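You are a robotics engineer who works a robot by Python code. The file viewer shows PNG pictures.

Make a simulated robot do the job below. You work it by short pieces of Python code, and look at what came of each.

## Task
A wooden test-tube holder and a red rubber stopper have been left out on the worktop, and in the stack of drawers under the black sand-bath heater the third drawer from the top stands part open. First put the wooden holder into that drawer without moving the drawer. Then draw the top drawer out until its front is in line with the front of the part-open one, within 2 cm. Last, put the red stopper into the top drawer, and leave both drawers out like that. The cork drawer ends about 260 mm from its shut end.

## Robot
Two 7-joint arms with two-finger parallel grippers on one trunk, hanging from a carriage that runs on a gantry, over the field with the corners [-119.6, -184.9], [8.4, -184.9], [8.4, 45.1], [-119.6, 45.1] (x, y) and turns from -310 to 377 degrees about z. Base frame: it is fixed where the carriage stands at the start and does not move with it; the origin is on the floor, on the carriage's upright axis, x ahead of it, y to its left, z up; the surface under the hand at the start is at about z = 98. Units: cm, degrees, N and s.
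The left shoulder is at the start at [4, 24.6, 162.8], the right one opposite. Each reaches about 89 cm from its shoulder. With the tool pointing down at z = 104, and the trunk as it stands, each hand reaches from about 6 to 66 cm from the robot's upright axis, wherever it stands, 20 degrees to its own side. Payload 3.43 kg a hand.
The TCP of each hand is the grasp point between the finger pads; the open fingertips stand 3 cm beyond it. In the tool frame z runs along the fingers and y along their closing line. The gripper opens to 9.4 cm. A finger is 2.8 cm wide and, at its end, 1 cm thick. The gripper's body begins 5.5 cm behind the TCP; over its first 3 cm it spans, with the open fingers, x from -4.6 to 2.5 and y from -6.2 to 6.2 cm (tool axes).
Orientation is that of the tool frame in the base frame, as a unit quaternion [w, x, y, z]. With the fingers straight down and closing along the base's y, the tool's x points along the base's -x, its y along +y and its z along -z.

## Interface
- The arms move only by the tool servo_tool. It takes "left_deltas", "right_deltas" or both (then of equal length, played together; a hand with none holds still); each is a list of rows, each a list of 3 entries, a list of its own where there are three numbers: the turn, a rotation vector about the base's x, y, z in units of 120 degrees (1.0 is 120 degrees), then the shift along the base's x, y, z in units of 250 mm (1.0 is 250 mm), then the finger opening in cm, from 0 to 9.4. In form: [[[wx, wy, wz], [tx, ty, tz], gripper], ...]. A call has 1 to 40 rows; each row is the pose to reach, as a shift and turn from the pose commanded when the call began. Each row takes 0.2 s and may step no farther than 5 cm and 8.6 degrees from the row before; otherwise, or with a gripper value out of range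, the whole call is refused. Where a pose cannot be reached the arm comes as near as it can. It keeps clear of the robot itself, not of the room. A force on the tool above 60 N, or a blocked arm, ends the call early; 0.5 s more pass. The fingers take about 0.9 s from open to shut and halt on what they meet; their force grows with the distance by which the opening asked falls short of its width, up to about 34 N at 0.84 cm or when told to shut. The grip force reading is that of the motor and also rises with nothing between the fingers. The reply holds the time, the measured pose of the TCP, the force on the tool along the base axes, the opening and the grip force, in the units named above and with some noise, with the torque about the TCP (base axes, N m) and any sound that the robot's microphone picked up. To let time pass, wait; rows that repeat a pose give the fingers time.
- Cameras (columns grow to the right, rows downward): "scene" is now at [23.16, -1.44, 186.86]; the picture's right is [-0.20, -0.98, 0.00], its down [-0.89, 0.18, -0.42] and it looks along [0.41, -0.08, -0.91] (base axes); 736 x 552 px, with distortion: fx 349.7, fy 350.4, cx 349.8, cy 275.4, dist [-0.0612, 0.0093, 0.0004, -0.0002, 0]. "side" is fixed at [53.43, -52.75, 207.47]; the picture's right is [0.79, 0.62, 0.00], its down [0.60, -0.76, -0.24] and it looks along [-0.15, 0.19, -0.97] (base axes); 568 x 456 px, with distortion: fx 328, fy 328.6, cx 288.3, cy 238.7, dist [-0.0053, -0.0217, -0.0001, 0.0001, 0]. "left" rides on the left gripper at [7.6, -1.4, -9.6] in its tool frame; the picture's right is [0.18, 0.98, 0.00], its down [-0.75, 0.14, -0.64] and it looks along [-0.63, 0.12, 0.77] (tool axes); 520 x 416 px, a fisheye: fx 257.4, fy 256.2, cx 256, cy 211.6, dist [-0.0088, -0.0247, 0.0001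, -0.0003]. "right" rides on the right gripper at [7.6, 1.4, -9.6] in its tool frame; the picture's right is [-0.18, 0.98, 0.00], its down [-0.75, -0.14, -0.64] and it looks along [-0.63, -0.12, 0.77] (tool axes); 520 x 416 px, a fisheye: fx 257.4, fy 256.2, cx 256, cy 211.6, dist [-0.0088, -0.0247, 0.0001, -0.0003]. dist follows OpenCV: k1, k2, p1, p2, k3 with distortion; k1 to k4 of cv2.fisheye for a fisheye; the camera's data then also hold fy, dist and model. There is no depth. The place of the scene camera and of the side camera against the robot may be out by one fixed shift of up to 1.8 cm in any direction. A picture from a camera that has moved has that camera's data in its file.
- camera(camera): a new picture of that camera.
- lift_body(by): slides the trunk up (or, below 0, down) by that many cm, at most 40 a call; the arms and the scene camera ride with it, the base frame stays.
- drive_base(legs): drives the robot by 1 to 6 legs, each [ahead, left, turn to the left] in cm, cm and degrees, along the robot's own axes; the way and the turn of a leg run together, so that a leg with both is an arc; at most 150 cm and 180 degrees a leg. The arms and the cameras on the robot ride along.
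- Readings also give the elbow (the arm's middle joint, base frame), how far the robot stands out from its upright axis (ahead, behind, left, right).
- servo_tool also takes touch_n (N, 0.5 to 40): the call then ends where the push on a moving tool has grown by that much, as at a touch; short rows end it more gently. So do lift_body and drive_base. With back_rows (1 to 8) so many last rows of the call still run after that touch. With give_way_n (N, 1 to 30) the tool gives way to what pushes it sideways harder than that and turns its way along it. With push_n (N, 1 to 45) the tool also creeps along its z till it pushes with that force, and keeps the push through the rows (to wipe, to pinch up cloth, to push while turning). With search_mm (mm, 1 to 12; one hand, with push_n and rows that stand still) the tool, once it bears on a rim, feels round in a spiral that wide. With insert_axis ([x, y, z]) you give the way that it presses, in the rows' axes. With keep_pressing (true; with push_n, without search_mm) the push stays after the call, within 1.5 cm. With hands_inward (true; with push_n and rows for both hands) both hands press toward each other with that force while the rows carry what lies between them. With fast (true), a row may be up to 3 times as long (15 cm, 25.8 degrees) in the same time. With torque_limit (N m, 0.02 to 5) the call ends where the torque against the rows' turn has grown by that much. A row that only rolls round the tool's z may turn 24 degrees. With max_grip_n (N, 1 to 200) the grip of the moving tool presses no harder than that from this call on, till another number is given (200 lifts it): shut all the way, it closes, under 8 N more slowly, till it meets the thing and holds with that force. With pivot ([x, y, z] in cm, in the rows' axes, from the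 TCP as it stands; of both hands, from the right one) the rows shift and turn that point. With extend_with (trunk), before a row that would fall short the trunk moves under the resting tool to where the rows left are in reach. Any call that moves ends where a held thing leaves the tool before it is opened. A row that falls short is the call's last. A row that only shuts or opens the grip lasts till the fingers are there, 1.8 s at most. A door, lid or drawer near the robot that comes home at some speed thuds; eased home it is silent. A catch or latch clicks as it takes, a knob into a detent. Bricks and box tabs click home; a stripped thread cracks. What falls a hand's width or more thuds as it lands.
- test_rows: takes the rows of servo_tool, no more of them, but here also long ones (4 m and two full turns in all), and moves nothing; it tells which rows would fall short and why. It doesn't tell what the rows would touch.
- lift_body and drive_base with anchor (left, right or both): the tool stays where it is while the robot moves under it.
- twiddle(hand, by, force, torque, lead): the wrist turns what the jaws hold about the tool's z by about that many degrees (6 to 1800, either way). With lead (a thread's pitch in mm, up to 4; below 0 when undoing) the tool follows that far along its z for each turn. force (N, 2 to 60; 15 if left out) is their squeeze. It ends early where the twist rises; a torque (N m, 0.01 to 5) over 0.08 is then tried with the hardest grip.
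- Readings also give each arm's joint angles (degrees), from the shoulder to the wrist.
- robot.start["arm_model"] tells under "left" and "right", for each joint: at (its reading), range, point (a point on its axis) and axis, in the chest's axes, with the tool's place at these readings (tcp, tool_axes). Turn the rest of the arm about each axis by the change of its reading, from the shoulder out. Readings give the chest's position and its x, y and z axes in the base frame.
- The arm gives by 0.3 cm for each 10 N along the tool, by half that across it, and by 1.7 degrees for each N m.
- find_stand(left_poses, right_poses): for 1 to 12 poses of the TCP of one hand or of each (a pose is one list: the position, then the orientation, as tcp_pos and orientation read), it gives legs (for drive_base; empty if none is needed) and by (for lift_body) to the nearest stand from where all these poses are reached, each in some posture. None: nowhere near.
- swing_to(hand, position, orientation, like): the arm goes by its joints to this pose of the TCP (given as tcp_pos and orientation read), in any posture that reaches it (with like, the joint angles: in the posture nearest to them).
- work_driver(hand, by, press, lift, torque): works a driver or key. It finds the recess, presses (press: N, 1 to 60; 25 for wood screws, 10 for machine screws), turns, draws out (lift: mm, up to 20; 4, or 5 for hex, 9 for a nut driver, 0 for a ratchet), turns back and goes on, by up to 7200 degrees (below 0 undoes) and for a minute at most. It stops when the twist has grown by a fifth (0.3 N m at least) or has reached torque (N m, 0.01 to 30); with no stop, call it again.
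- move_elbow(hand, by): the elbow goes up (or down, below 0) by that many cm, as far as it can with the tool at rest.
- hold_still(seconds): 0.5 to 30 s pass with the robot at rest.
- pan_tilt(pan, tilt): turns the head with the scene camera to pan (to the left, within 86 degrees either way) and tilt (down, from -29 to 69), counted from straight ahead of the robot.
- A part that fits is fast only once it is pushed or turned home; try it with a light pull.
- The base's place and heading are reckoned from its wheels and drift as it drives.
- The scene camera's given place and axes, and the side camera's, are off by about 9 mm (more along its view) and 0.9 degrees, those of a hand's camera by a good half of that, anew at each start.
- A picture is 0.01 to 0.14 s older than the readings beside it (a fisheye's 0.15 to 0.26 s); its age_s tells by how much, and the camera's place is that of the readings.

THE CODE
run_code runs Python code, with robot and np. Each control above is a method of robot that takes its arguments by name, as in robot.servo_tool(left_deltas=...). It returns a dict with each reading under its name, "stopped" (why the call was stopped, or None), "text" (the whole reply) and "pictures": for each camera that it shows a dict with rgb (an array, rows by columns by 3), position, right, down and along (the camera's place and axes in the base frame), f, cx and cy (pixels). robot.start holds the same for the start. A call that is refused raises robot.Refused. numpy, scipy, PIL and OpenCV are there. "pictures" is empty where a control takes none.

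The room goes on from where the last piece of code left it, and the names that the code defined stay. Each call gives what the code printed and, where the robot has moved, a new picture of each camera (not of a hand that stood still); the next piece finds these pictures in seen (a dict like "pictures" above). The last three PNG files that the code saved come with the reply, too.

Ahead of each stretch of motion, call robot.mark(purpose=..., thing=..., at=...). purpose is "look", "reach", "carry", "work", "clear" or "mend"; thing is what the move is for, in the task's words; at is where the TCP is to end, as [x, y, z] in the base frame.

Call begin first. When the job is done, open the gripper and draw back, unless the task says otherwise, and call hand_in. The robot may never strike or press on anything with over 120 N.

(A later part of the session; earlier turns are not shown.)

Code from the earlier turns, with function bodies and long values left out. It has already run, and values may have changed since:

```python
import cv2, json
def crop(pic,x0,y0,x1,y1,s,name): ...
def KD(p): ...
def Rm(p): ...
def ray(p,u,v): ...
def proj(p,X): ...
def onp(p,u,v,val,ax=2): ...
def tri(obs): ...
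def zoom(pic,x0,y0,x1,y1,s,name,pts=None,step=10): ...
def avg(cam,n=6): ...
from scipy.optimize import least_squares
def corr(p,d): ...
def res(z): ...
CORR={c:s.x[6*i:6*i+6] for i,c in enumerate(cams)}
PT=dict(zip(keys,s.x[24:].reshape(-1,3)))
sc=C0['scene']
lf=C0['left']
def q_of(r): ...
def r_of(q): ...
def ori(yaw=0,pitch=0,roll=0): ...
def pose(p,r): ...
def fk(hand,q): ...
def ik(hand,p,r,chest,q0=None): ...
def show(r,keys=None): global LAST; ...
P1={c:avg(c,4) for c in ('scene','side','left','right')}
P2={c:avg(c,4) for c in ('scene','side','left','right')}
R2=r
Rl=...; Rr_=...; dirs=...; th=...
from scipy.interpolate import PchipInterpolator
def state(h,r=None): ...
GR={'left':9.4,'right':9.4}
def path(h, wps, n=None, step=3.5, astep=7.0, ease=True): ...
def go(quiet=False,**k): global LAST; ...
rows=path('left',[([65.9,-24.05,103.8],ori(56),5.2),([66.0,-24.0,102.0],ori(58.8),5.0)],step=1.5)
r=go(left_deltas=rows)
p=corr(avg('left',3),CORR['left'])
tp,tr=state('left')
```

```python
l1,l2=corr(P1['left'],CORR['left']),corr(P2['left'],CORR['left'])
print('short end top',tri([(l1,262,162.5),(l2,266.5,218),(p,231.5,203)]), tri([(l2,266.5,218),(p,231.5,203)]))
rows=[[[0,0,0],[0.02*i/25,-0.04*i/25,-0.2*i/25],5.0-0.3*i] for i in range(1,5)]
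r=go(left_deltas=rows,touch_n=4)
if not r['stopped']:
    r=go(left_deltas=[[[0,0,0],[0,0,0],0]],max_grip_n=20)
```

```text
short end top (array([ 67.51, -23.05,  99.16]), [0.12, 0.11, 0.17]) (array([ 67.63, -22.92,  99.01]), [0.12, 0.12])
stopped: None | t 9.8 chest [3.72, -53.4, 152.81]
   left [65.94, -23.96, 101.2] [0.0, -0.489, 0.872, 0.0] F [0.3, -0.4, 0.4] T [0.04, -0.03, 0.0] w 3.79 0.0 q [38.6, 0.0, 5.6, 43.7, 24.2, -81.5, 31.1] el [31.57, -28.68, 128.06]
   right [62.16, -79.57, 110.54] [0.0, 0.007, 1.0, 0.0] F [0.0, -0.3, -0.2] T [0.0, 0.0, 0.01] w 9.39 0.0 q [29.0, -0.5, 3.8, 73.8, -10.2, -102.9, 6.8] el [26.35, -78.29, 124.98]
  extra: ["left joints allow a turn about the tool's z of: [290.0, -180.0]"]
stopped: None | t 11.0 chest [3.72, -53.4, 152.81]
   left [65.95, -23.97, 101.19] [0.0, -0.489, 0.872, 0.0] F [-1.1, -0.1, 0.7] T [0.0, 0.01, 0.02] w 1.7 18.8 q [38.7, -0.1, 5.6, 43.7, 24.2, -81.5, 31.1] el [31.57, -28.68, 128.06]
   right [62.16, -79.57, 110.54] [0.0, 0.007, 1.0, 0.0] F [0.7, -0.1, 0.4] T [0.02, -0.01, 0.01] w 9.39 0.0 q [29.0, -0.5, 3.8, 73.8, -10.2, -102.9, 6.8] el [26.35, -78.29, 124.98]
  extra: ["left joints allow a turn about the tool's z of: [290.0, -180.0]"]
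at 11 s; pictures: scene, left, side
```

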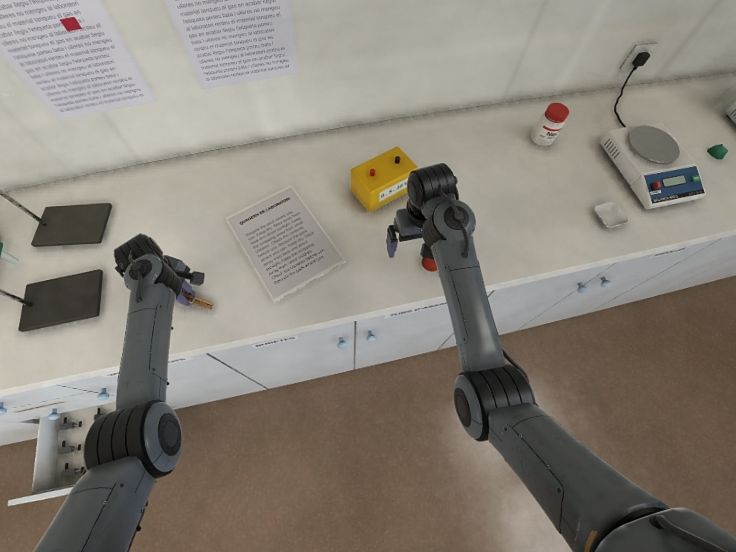

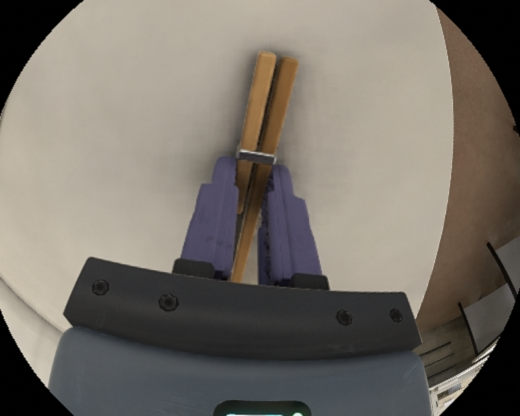

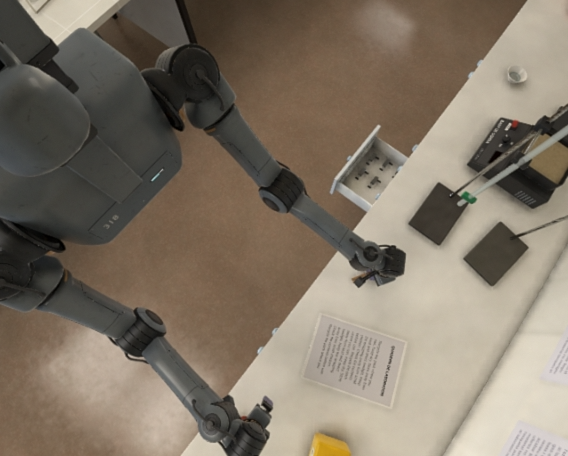

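```python
robot.mark(purpose='carry',thing='wooden test-tube holder',at=[42.6,-39.5,105.5])
rows=path('left',[([65.0,-24.6,104.8],ori(57),0),([54,-32,106],ori(28),0),([42.6,-39.5,105.5],ori(-0.7),0)],step=2.5)
print(len(rows),robot.test_rows(left_deltas=rows)['text'])
r=go(left_deltas=rows)
robot.mark(purpose='reach',thing='red rubber stopper',at=[61.6,-86.1,101.1])
rows=path('right',[([61.65,-85.8,105.6],ori(-0.7),8.2),([61.6,-86.1,102.0],ori(-0.7),8.0)],step=1.8)
print(len(rows),robot.test_rows(right_deltas=rows)['text'])
r=go(right_deltas=rows)
```

```text
13 every row is in reach
stopped: None | t 14.1 chest [3.72, -53.4, 152.81]
   left [42.65, -39.57, 105.31] [0.0, 0.004, 1.0, 0.0] F [0.8, -0.9, -0.4] T [0.0, 0.02, 0.0] w 1.7 19.5 q [-2.8, 5.0, -22.2, 108.1, 14.7, -104.1, 8.5] el [9.26, -27.14, 118.78]
   right [62.17, -79.57, 110.55] [0.0, 0.007, 1.0, 0.0] F [0.3, -0.3, 0.1] T [-0.03, -0.02, 0.02] w 9.39 0.1 q [29.0, -0.5, 3.8, 73.8, -10.2, -102.9, 6.8] el [26.55, -78.24, 124.74]
  extra: ["left joints allow a turn about the tool's z of: [0.0, -190.0]"]
7 every row is in reach
stopped: None | t 16.0 chest [3.72, -53.4, 152.81]
   left [42.66, -39.56, 105.31] [-0.001, 0.003, 1.0, 0.0] F [-0.4, 0.4, -0.2] T [-0.01, 0.0, -0.04] w 1.7 19.0 q [-2.8, 5.0, -22.1, 108.1, 14.7, -104.1, 8.5] el [9.26, -27.14, 118.78]
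   right [61.64, -86.13, 101.93] [-0.002, 0.007, 1.0, 0.0] F [0.3, 0.1, 0.6] T [-0.01, 0.0, 0.02] w 8.0 0.0 q [28.4, 4.5, 8.1, 60.5, -11.2, -89.3, 1.9] el [26.09, -81.24, 124.69]
  extra: ["right joints allow a turn about the tool's z of: [320.0, -310.0]"]
at 16 s; pictures: scene, right, left, side
```

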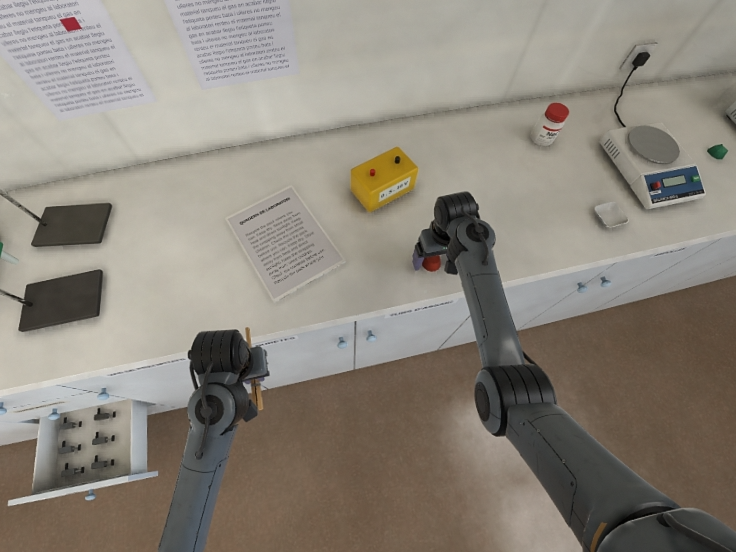

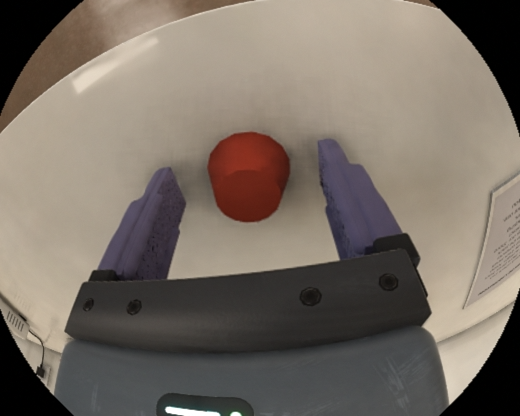

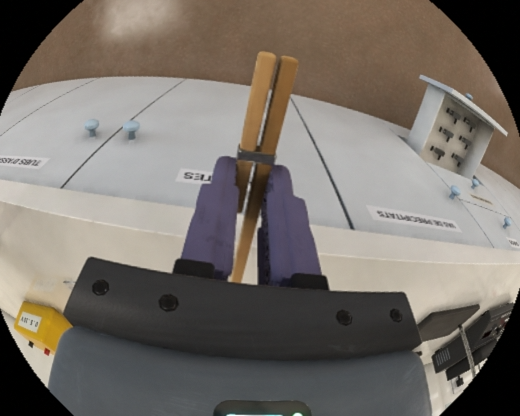

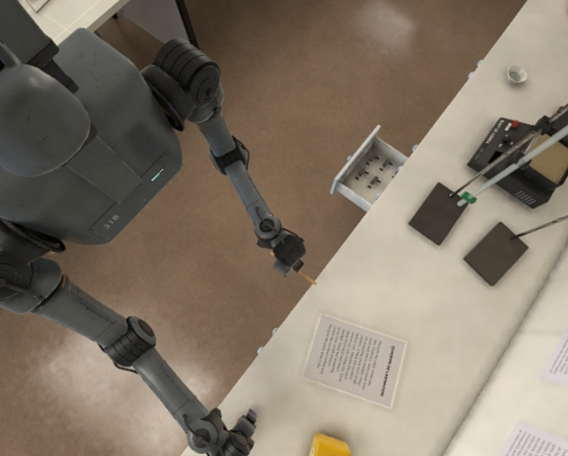

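```python
P3={c:avg(c,4) for c in ('scene','side','left','right')};R3=LAST
def contour(p):
    im=p['rgb'].astype(int);m=((im[...,0]-im[...,1]>42)&(im[...,1]<100)).astype(np.uint8);m[240:]=0
    cs,_=cv2.findContours(m,cv2.RETR_EXTERNAL,cv2.CHAIN_APPROX_NONE);return max(cs,key=cv2.contourArea)[:,0].astype(float)
views=[corr(Q['right'],CORR['right']) for Q in (P1,P2,P3)]
def rs(z):
    x,y,z0,h,ra,rb=z;out=[]
    X=np.r_[np.c_[x+ra*np.cos(th),y+ra*np.sin(th),0*th+z0],np.c_[x+rb*np.cos(th),y+rb*np.sin(th),0*th+z0+h]]
    for p in views: out+=list((proj(p,X)@dirs.T).max(0)-(contour(p)@dirs.T).max(0)-.3)
    return np.r_[out,(z0-98)*1]
s=least_squares(rs,[61.5,-85,98,4,2.4,1.7]);print('stopper',s.x,s.cost)
v=views[2]
print('finger tip corners',[onp(v,*uv,98.93) for uv in [(171,167),(186.5,203),(318.5,141),(321,183)]])
zoom(v,140,110,380,280,4,'a.png')
zoom(P3['left'],400,60,520,240,6,'b.png')
```

```text
stopper [ 61.5  -85.9   98.61   2.62   2.37   1.74] 31.0049224102135
finger tip corners [array([ 60.12, -90.16,  98.93]), array([ 62.86, -90.19,  98.93]), array([ 60.26, -81.67,  98.93]), array([ 63.06, -81.72,  98.93])]
at 16 s; pictures: a.png, b.png
```

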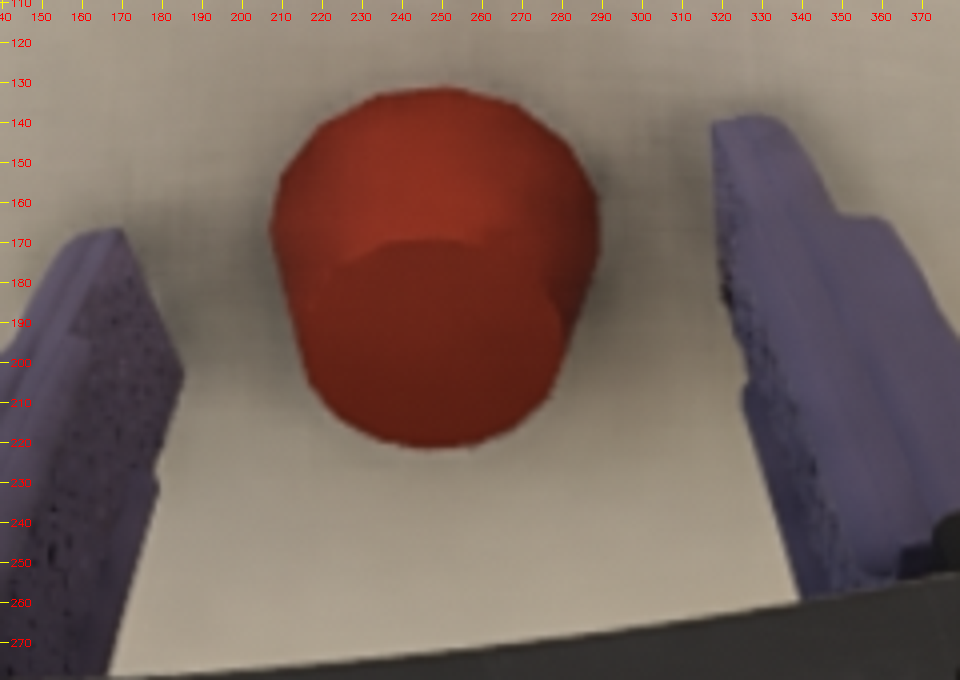

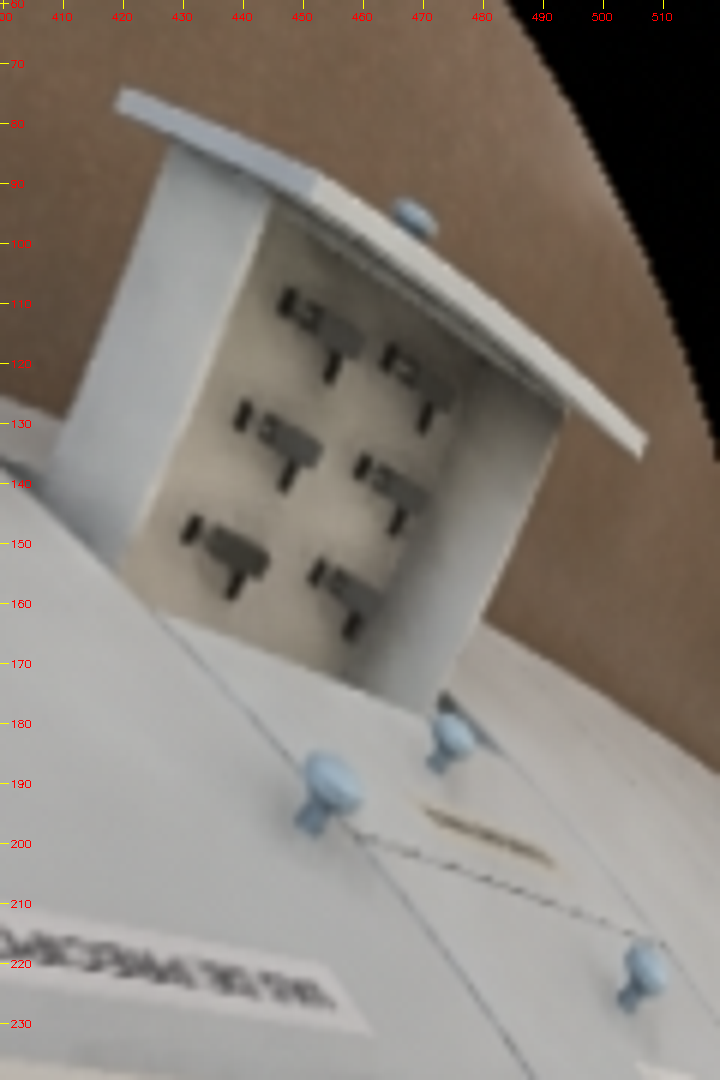

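```python
rows=[[[0,0,0],[-0.015*i/25,0,-0.15*i/25],8.0-0.3*i] for i in range(1,7)]
r=go(right_deltas=rows,touch_n=3)
```

```text
stopped: None | t 17.7 chest [3.72, -53.4, 152.81]
   left [42.65, -39.57, 105.31] [-0.001, 0.003, 1.0, 0.0] F [-0.6, -0.7, 0.1] T [0.0, -0.02, -0.02] w 1.7 19.0 q [-2.8, 5.0, -22.1, 108.1, 14.7, -104.1, 8.5] el [9.26, -27.14, 118.78]
   right [61.42, -85.97, 100.99] [0.002, 0.007, 1.0, 0.001] F [-0.2, 1.2, 0.8] T [-0.04, -0.04, 0.02] w 6.18 0.0 q [28.3, 4.6, 7.7, 59.1, -11.0, -87.6, 2.0] el [25.97, -81.11, 124.57]
  extra: ["right joints allow a turn about the tool's z of: [320.0, -310.0]"]
at 18 s; pictures: scene, right, side
```

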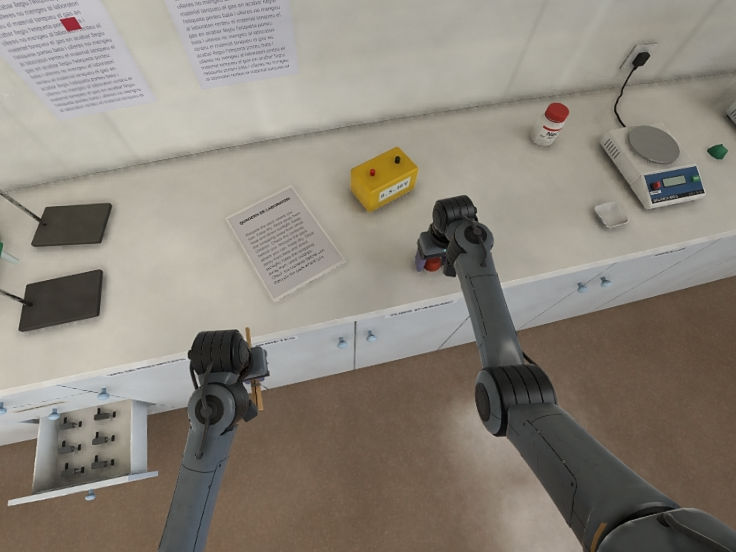

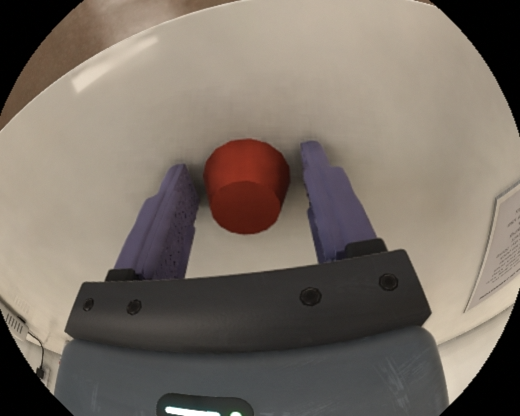

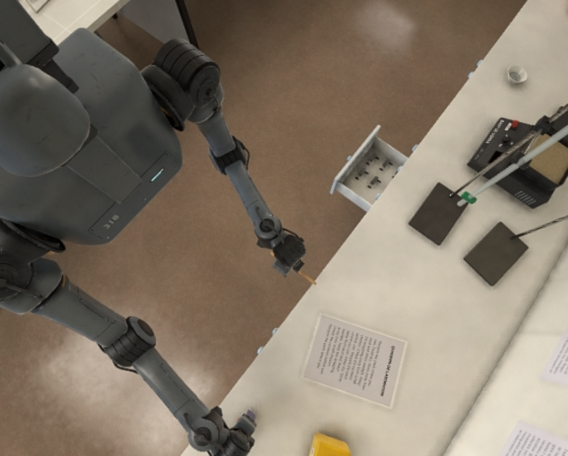

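```python
rows=[[[0,0,0],[0,0,-0.12*i/25],6.2-0.1*i] for i in range(1,6)]
r=go(right_deltas=rows,touch_n=2.5)
r=go(right_deltas=[[[0,0,0],[0,0,0],0]]*3,max_grip_n=14)
P4=avg('right',3)
```

```text
stopped: stopped in row 2 (right hand): the force on the tool changed by as much as was asked; the commanded pose now lies on the row's line, as far along as the tool got | t 18.7 chest [3.72, -53.4, 152.81]
   left [42.65, -39.57, 105.31] [-0.001, 0.003, 1.0, 0.0] F [-0.1, 1.0, -0.2] T [0.0, 0.02, -0.02] w 1.7 19.0 q [-2.8, 5.0, -22.1, 108.1, 14.7, -104.1, 8.5] el [9.26, -27.14, 118.78]
   right [61.41, -85.98, 100.98] [0.002, 0.007, 1.0, 0.001] F [-0.5, 0.5, 0.3] T [0.01, 0.0, 0.0] w 5.89 0.1 q [28.3, 4.6, 7.6, 59.0, -11.0, -87.6, 2.0] el [26.16, -81.62, 124.72]
  extra: ["right joints allow a turn about the tool's z of: [320.0, -310.0]", "stopped in row 2 (right hand): the force on the tool changed by as much as was asked; the commanded pose now lies on the row's line, as far along as the tool got"]
stopped: None | t 20.0 chest [3.72, -53.4, 152.81]
   left [42.65, -39.56, 105.31] [-0.001, 0.003, 1.0, 0.0] F [-0.4, 0.7, 0.2] T [0.02, 0.01, -0.02] w 1.7 18.8 q [-2.8, 5.0, -22.1, 108.1, 14.7, -104.1, 8.5] el [9.26, -27.14, 118.78]
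   right [61.4, -85.98, 100.98] [0.002, 0.007, 1.0, 0.001] F [-0.5, -0.2, 0.3] T [0.03, -0.03, 0.02] w 4.85 12.5 q [28.3, 4.7, 7.6, 59.0, -11.0, -87.6, 2.0] el [26.16, -81.62, 124.72]
  extra: ["right joints allow a turn about the tool's z of: [320.0, -310.0]"]
at 20 s; pictures: scene, right, side
```

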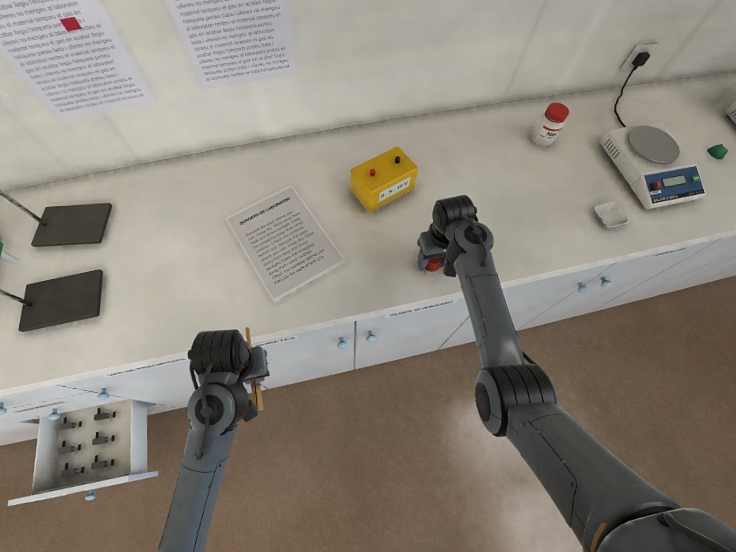

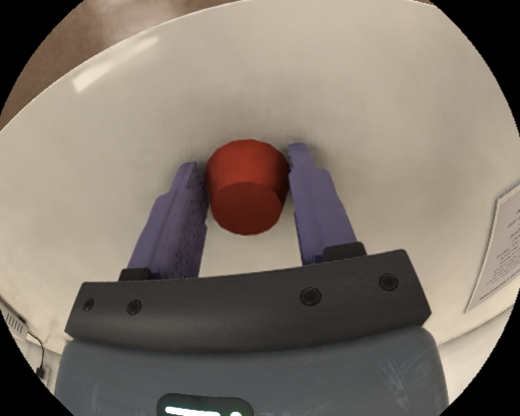

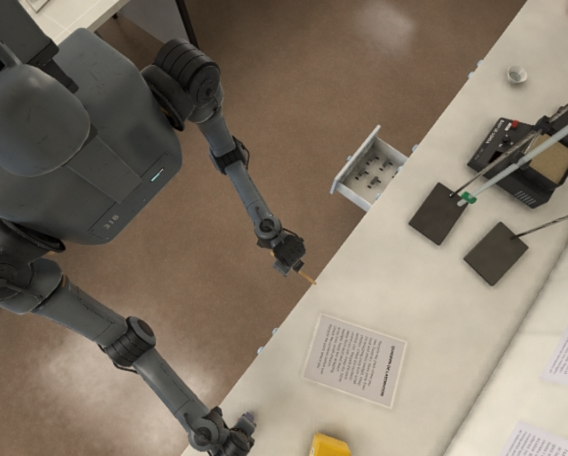

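```python
robot.mark(purpose='carry',thing='red rubber stopper',at=[42,-75,112])
rows=path('right',[([61.0,-85.8,104.0],ori(-0.7),0)],n=4)
r=go(right_deltas=rows)
p5=avg('right',3)
print(contour(P4).mean(0),contour(p5).mean(0),contour(P4).min(0),contour(p5).min(0),contour(P4).max(0),contour(p5).max(0))
```

```text
stopped: None | t 21.2 chest [3.72, -53.4, 152.81]
   left [42.66, -39.58, 105.31] [0.0, 0.003, 1.0, 0.0] F [0.2, 0.2, -0.9] T [-0.01, 0.0, 0.0] w 1.7 18.7 q [-2.8, 5.0, -22.1, 108.1, 14.7, -104.1, 8.5] el [9.26, -27.14, 118.78]
   right [61.11, -85.8, 104.21] [-0.003, 0.007, 1.0, 0.0] F [0.6, -0.5, -0.2] T [0.01, 0.01, 0.0] w 4.85 12.7 q [27.3, 3.7, 8.7, 65.6, -11.5, -93.7, 2.1] el [25.51, -80.98, 123.95]
  extra: ["right joints allow a turn about the tool's z of: [320.0, -260.0]"]
[244.89 185.34] [244.92 184.37] [207. 139.] [207. 139.] [279. 233.] [280. 232.]
at 21 s; pictures: scene, right, side
```

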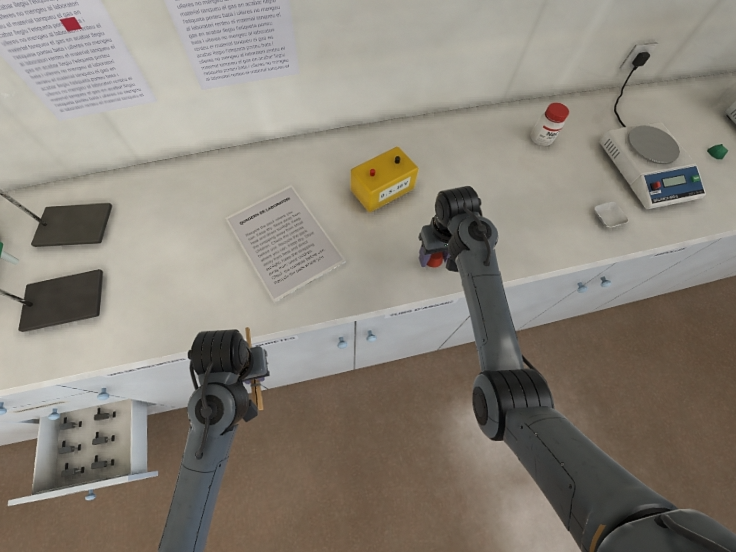

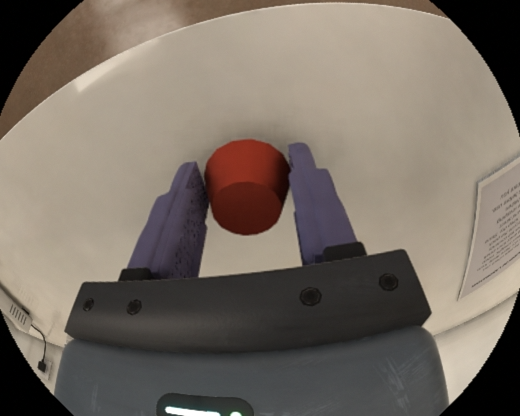

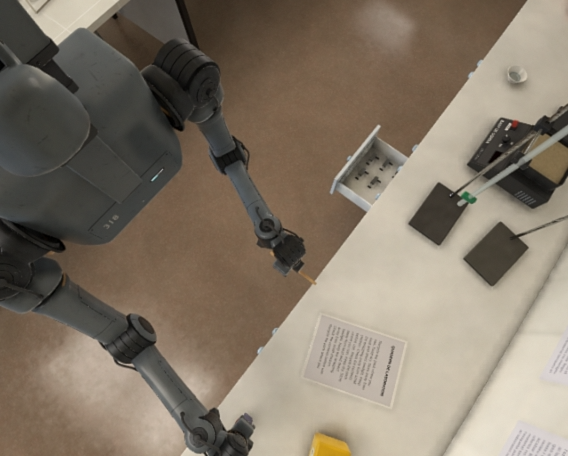

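```python
robot.mark(purpose='carry',thing='wooden test-tube holder',at=[43,26,41.7])
r=robot.drive_base(legs=[[-4.3,64.5,0.7]]);show(r)
P5={c:avg(c,4) for c in ('scene','side','left','right')};R5=r
print(contour(P5['right']).min(0),contour(P5['right']).max(0))
```

```text
stopped: None
clock: 25.1
left_tcp_pos: [37.88, 27.89, 105.34]
left_orientation: [0.0, -0.01, 1.0, 0.0]
left_ft_force: [-0.3, -0.3, -0.2]
left_ft_torque: [-0.02, -0.02, 0.01]
left_width: 1.7
left_grasp_force: 18.9
left_joint angles: [-2.8, 5.0, -22.1, 108.1, 14.7, -104.1, 8.5]
left_elbow: [4.26, 39.29, 118.92]
right_tcp_pos: [57.79, -17.78, 104.16]
right_orientation: [-0.003, -0.005, 1.0, 0.001]
right_ft_force: [-0.4, 0.4, -0.2]
right_ft_torque: [0.03, 0.02, 0.03]
right_width: 4.85
right_grasp_force: 12.7
right_joint angles: [27.5, 3.7, 8.6, 65.5, -11.5, -93.6, 2.1]
right_elbow: [21.79, -14.16, 124.25]
trunk travel left (down, up): [-68.1, 10.0]
robot x, y, heading: [-0.81, 13.33, 1.0]
stands out: [62.7, 9.4, 32.8, 36.4]
chest position: [-0.67, 13.03, 152.97]
chest axes: [[0.9999, 0.0128, -0.0001], [-0.0128, 0.9999, 0.0002], [0.0001, -0.0002, 1.0]]
head pan, tilt: [-11.3, 65.4]
[206. 139.] [281. 233.]
at 25 s; pictures: scene, right, left, side
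```

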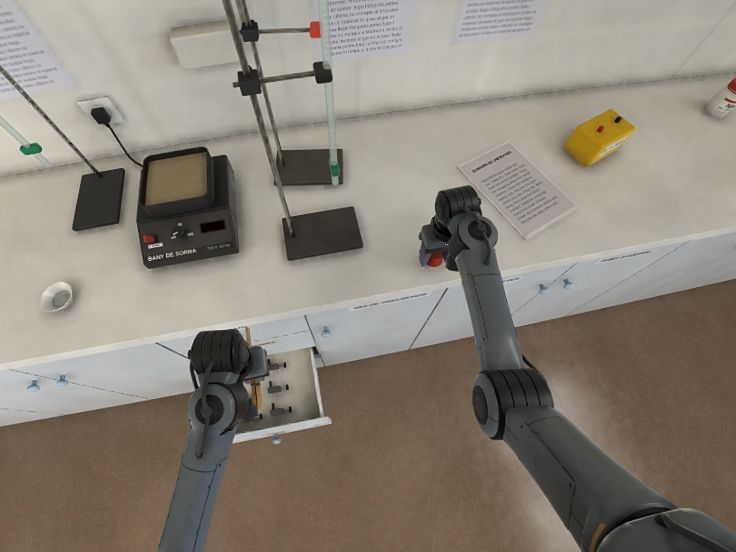

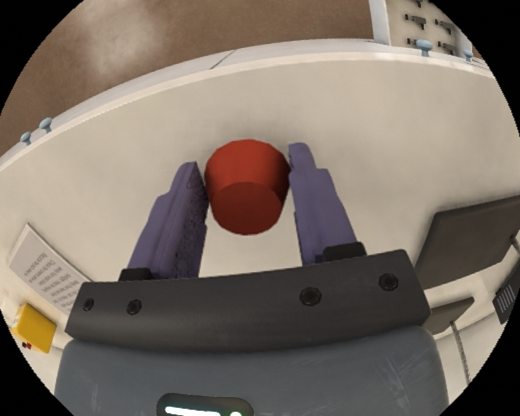

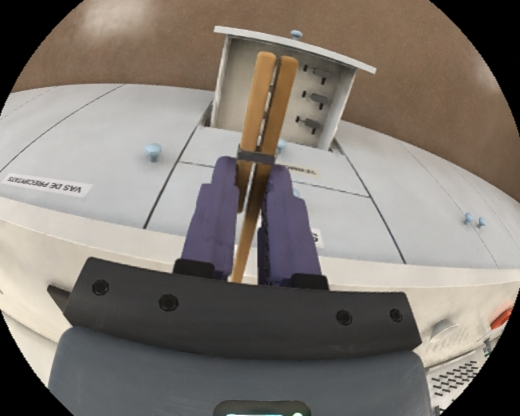

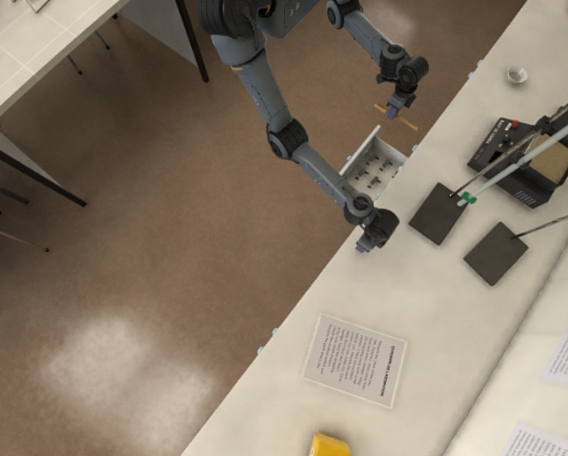

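```python
l5=corr(P5['left'],CORR['left']);s5=corr(P5['scene'],CORR['scene']);r5=corr(P5['right'],CORR['right'])
pts=[PT[k] for k in ('k1','k2','k3','kd','fl','cmr','cml','cnr','cnl','cfr','A','B','C','D')]+[[52.35,y,98] for y in range(-10,70,10)]
zoom(l5,110,10,420,290,3.5,'a.png',pts=proj(l5,pts),step=20)
zoom(s5,220,190,420,460,4,'b.png',pts=proj(s5,pts),step=20)
```

```text
at 25 s; pictures: a.png, b.png
```

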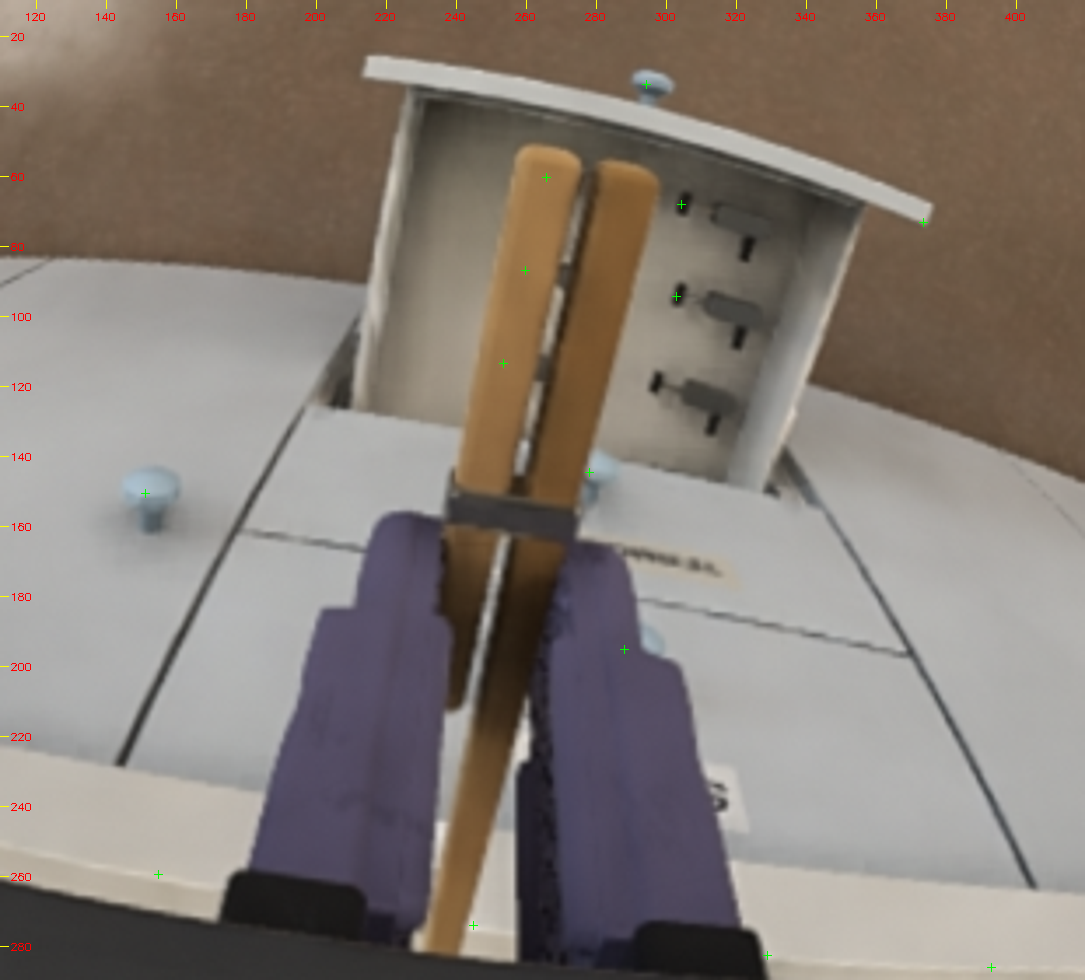

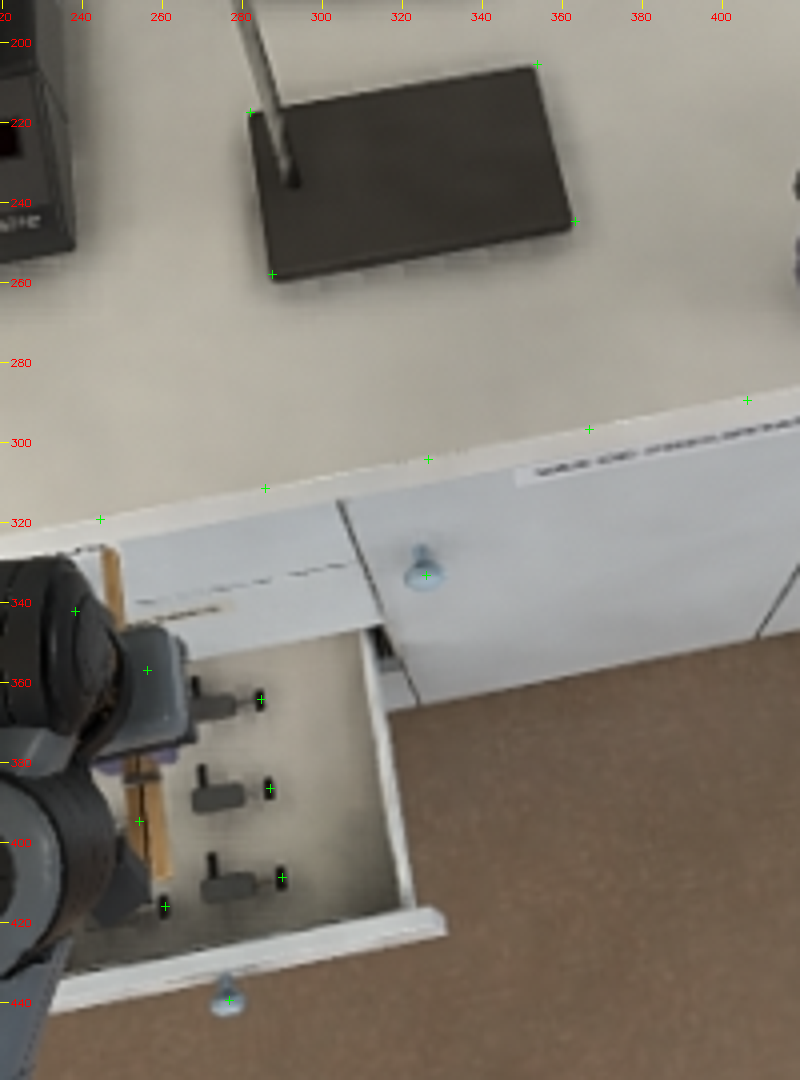

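```python
robot.mark(purpose='carry',thing='red rubber stopper',at=[39,-11,110])
rows=path('right',[([50,-15,108],ori(0.3),0),([39,-11,110],ori(0),0)],step=2.5)
print(len(rows),robot.test_rows(right_deltas=rows)['text'])
r=go(right_deltas=rows)
print(r['stands out'])
if not r['stopped'] and r['right_width']>4.5:
    robot.mark(purpose='carry',thing='wooden test-tube holder',at=[43,26,41.7])
    r=robot.lift_body(by=-40);show(r)
    P6={c:avg(c,4) for c in ('scene','side','left','right')};R6=r
```

```text
9 every row is in reach
stopped: None | t 30.0 chest [-0.66, 13.05, 152.98]
   left [37.89, 27.89, 105.36] [0.001, -0.01, 1.0, 0.0] F [-0.2, 0.3, -0.3] T [0.02, 0.01, 0.0] w 1.7 19.7 q [-2.8, 5.0, -22.1, 108.1, 14.7, -104.2, 8.5] el [4.26, 39.29, 118.92]
   right [38.78, -10.81, 109.96] [0.0, -0.001, 1.0, -0.002] F [-0.5, 0.3, -0.5] T [-0.01, 0.01, 0.02] w 4.85 11.8 q [69.1, 50.1, -93.7, 110.2, -75.7, -19.4, 148.7] el [26.49, -35.41, 143.82]
  extra: ["right joints allow a turn about the tool's z of: [20.0, -330.0]"]
[47.9, 9.4, 32.8, 55.7]
stopped: None
clock: 35.3
left_tcp_pos: [37.83, 27.92, 65.48]
left_orientation: [0.0, -0.01, 1.0, 0.0]
left_ft_force: [-0.7, 0.0, 0.0]
left_ft_torque: [0.0, 0.0, 0.01]
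left_width: 1.7
left_grasp_force: 19.4
left_joint angles: [-2.8, 5.0, -22.0, 108.3, 14.4, -104.3, 8.7]
left_elbow: [4.29, 39.25, 78.99]
right_tcp_pos: [38.84, -10.72, 70.03]
right_orientation: [0.0, -0.002, 1.0, -0.002]
right_ft_force: [-0.8, 0.5, -1.5]
right_ft_torque: [-0.02, 0.0, -0.03]
right_width: 4.85
right_grasp_force: 12.1
right_joint angles: [69.0, 50.2, -93.6, 110.4, -75.9, -19.4, 148.8]
right_elbow: [26.2, -35.36, 103.91]
trunk travel left (down, up): [-28.1, 50.0]
robot x, y, heading: [-0.81, 13.37, 1.0]
stands out: [47.8, 9.4, 32.8, 55.7]
chest position: [-0.74, 13.11, 112.81]
chest axes: [[0.9999, 0.0128, 0.0], [-0.0128, 0.9999, 0.0], [0.0, 0.0, 1.0]]
head pan, tilt: [-11.3, 65.4]
at 35 s; pictures: scene, right, left, side
```

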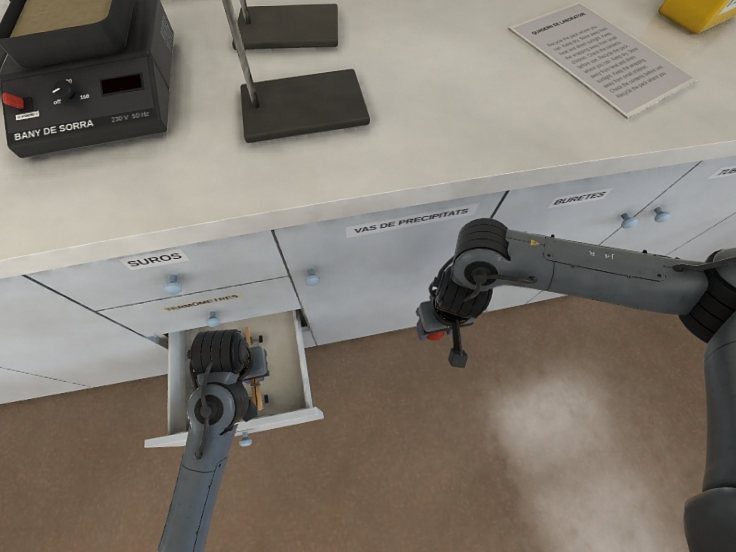

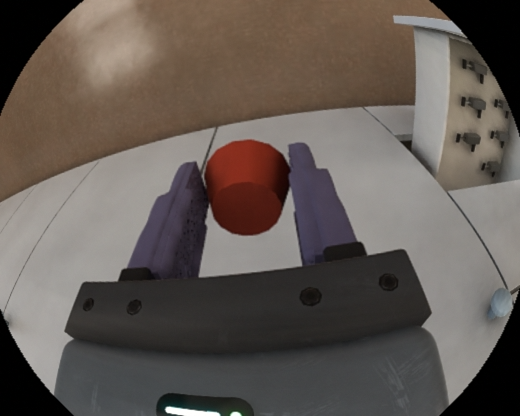

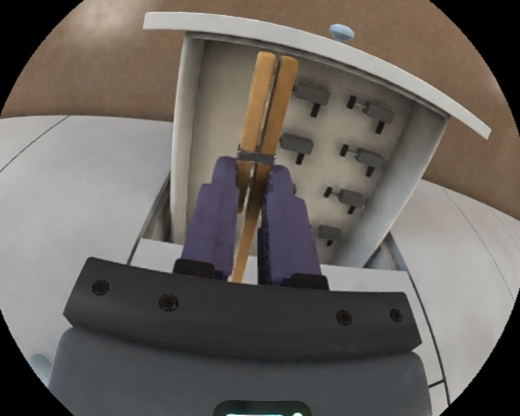

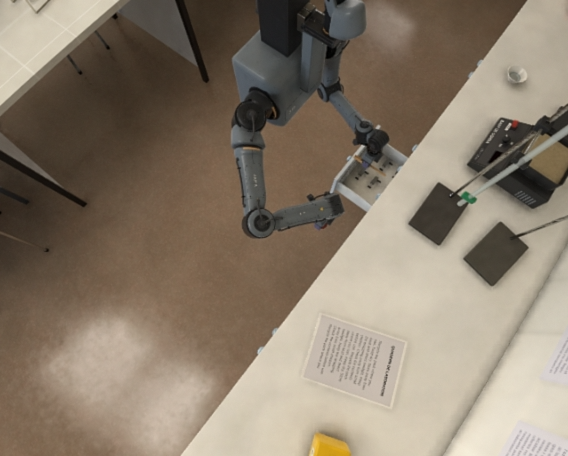

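```python
l6=corr(P6['left'],CORR['left']);s6=corr(P6['scene'],CORR['scene']);r6=corr(P6['right'],CORR['right'])
zoom(l6,120,0,320,270,4,'a.png',pts=proj(l6,pts),step=20)
zoom(s6,130,230,350,460,4.5,'b.png',pts=proj(s6,pts),step=20)
zoom(r6,370,0,520,220,4.5,'c.png',pts=proj(r6,pts),step=20)
```

```text
at 35 s; pictures: a.png, b.png, c.png
```

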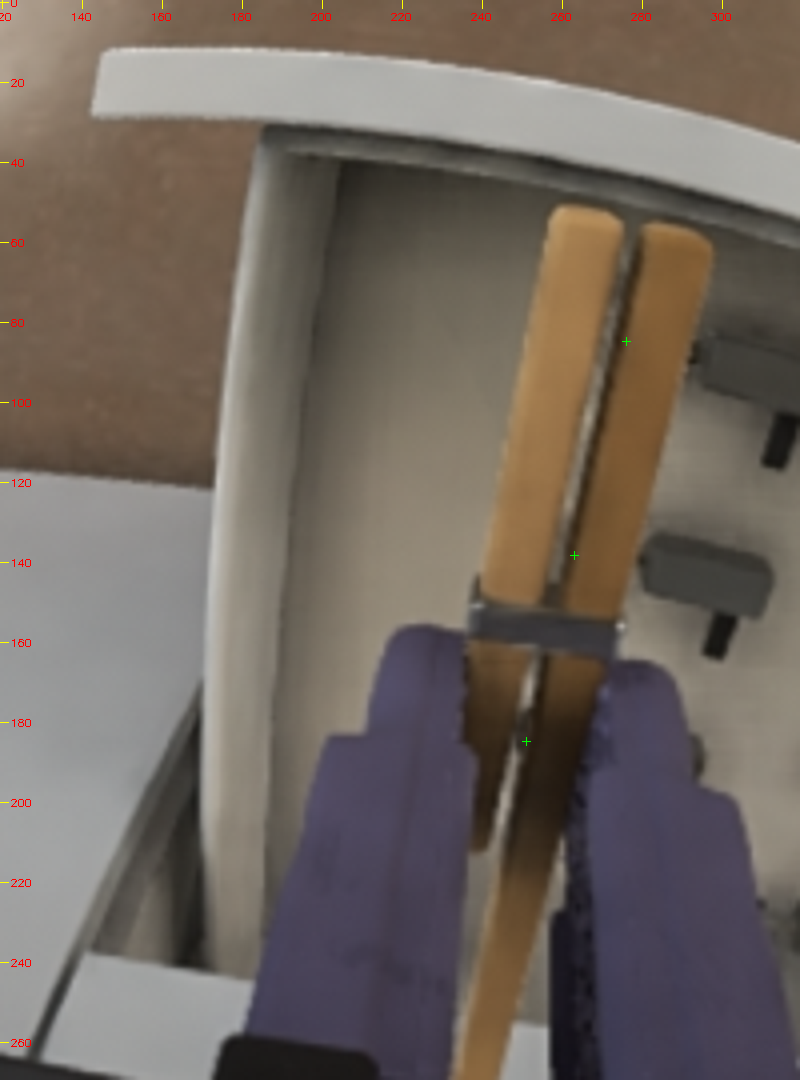

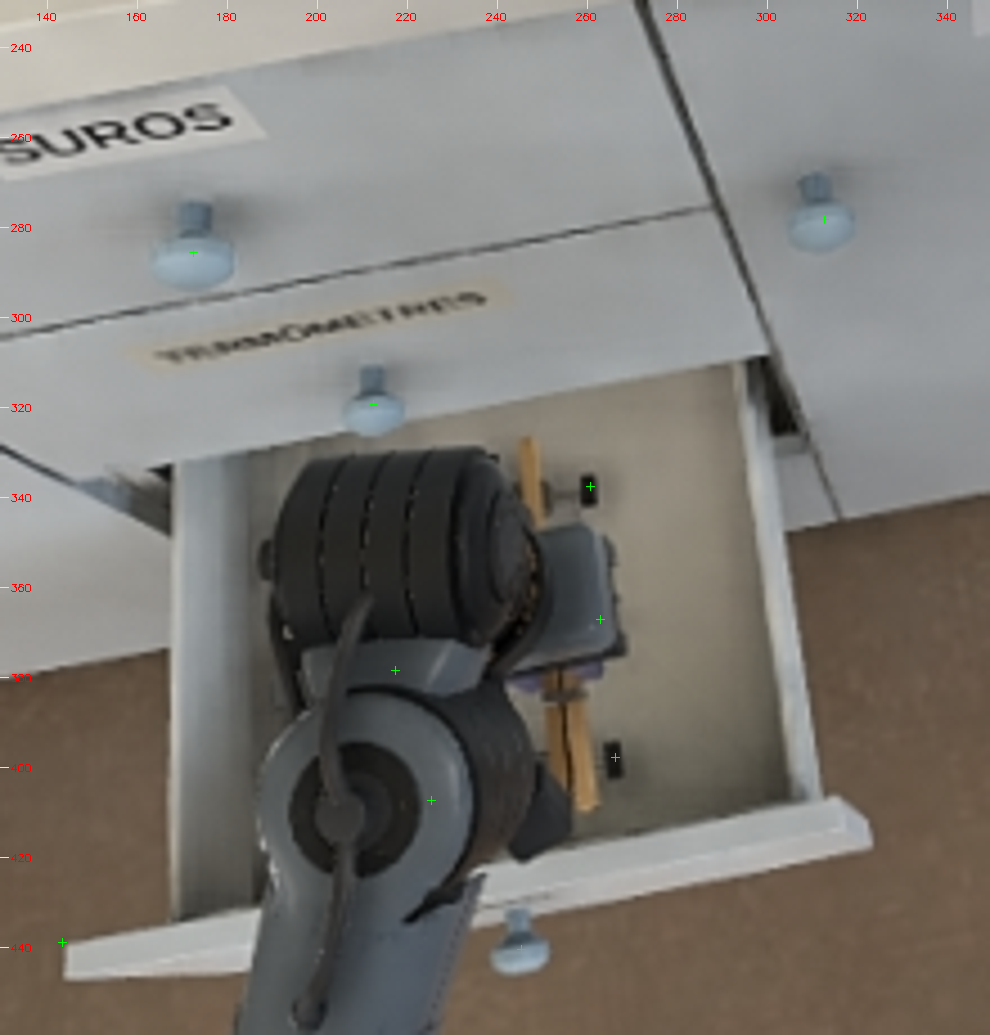

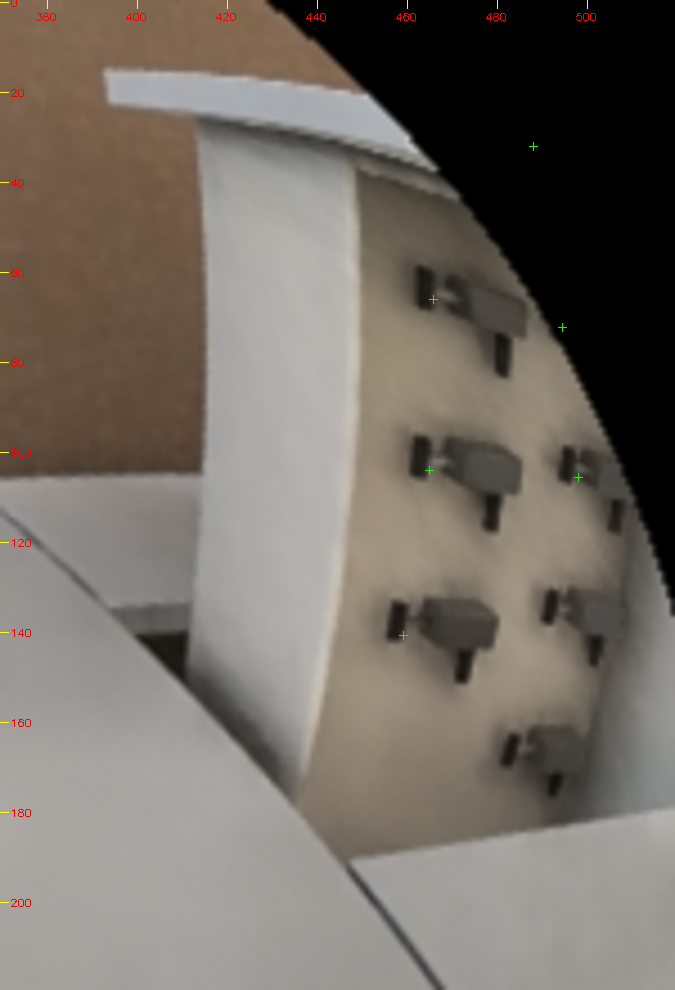

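```python
print('front right top outer',tri([(l6,145.5,11.8),(l5,214.5,25.3),(s6,316.5,413.5)]))
print('front right top inner',tri([(l6,142.3,28.3),(l5,213.2,31.5),(s6,315.7,406.3)]))
print('front left top inner',tri([(l6,488,140),(l5,374.5,73.5),(s6,143.7,439.5)]))
print('front left top outer',tri([(l6,491,131),(l5,376.5,68),(s6,143.7,447)]))
print('2nd front bottom right',tri([(l6,142,237.5),(l5,198,125),(s6,300.5,308),(r6,447,190.5)]))
print('1st front bottom right',tri([(l5,178,161),(s6,288,275.5)]))
print('k1',tri([(s6,172.5,287),(lf,305.7,63),(sc,203.8,362.5)]),'k2',tri([(s6,212.5,321),(lf,289.8,54.7),(l5,279,144)]),'k3',tri([(s6,245.2,442),(l5,296,33.7),(l6,341.5,31.5)]))
print('clamp',tri([(l6,350.5,102),(l5,304.8,67.5)]),tri([(l6,343.5,150),(l5,303.7,93.5),(r6,495.5,102.5)]),tri([(l6,328.5,192.5),(l5,297,118.5),(r6,491.5,134)]))
for z in (47,48,49,50):
    print(z,'wall top outer',[onp(l6,*uv,z) for uv in [(184,36),(173,122),(170,200)]],[onp(r6,*uv,z) for uv in [(447,37),(447,100),(436,170)]],[onp(s6,*uv,z) for uv in [(292.3,311),(305.5,407)]])
for z in (37.5,38.5,39.5):
    print(z,'floor edge',[onp(l6,*uv,z) for uv in [(204.5,42),(192.5,122),(186,210)]],[onp(l5,*uv,z) for uv in [(232,40),(217,126)]])
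print('cam body',[onp(s6,*uv,z) for z in (75,) for uv in [(246,420.5),(256.5,414),(249,398)]], 'right cam',[onp(s6,*uv,79.6) for uv in [(449,366),(465,367),(467,355),(449,352)]])
zoom(s6,400,200,520,380,6,'a.png')
```

```text
front right top outer (array([28.42, 16.67, 52.99]), [0.07, 0.13, 0.14])
front right top inner (array([30.02, 16.62, 52.92]), [0.04, 0.11, 0.13])
front left top inner (array([30.01, 56.26, 53.14]), [0.1, 0.14, 0.14])
front left top outer (array([28.49, 56.4 , 52.89]), [0.26, 0.23, 0.19])
2nd front bottom right (array([54.21, 16.7 , 53.53]), [0.07, 0.12, 0.13, 0.16])
1st front bottom right (array([54.16, 16.69, 73.39]), [0.02, 0.02])
k1 (array([52.01, 36.42, 81.44]), [0.1, 0.05, 0.11]) k2 (array([51.91, 36.25, 62.01]), [0.13, 0.17, 0.12]) k3 (array([26.02, 36.63, 41.  ]), [0.05, 0.01, 0.06])
clamp (array([35.53, 41.82, 38.91]), [0.14, 0.14]) (array([43.4 , 43.64, 38.76]), [0.22, 0.08, 0.21]) (array([51.83, 43.97, 38.68]), [0.28, 0.04, 0.25])
47 wall top outer [array([30.84, 19.02, 47.  ]), array([41.12, 18.92, 47.  ]), array([52.77, 18.87, 47.  ])] [array([30.88, 19.05, 47.  ]), array([41.49, 18.93, 47.  ]), array([54.56, 18.69, 47.  ])] [array([56.39, 19.65, 47.  ]), array([31.02, 19.59, 47.  ])]
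48 wall top outer [array([30.81, 19.28, 48.  ]), array([40.73, 19.19, 48.  ]), array([51.96, 19.14, 48.  ])] [array([30.9 , 18.19, 48.  ]), array([41.18, 18.08, 48.  ]), array([53.85, 17.85, 48.  ])] [array([56.01, 19.54, 48.  ]), array([30.92, 19.48, 48.  ])]
49 wall top outer [array([30.78, 19.55, 49.  ]), array([40.33, 19.46, 49.  ]), array([51.14, 19.41, 49.  ])] [array([30.91, 17.34, 49.  ]), array([40.87, 17.23, 49.  ]), array([53.14, 17.01, 49.  ])] [array([55.63, 19.43, 49.  ]), array([30.82, 19.37, 49.  ])]
50 wall top outer [array([30.75, 19.82, 50.  ]), array([39.94, 19.73, 50.  ]), array([50.33, 19.68, 50.  ])] [array([30.92, 16.49, 50.  ]), array([40.56, 16.38, 50.  ]), array([52.42, 16.16, 50.  ])] [array([55.26, 19.32, 50.  ]), array([30.72, 19.26, 50.  ])]
37.5 floor edge [array([31.76, 19.58, 37.5 ]), array([44.46, 19.5 , 37.5 ]), array([62.3, 19.5, 37.5])] [array([31.78, 19.93, 37.5 ]), array([59.86, 20.11, 37.5 ])]
38.5 floor edge [array([31.72, 19.77, 38.5 ]), array([44.08, 19.69, 38.5 ]), array([61.44, 19.68, 38.5 ])] [array([31.76, 20.01, 38.5 ]), array([59.48, 20.2 , 38.5 ])]
39.5 floor edge [array([31.67, 19.95, 39.5 ]), array([43.7 , 19.88, 39.5 ]), array([60.58, 19.87, 39.5 ])] [array([31.74, 20.1 , 39.5 ]), array([59.09, 20.28, 39.5 ])]
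cam body [array([27.96, 26.75, 75.  ]), array([28.68, 24.9 , 75.  ]), array([31.52, 25.95, 75.  ])] right cam [array([29.58, -8.07, 79.6 ]), array([ 28.89, -10.63,  79.6 ]), array([ 30.72, -11.59,  79.6 ]), array([31.81, -8.77, 79.6 ])]
at 35 s; pictures: a.png
```

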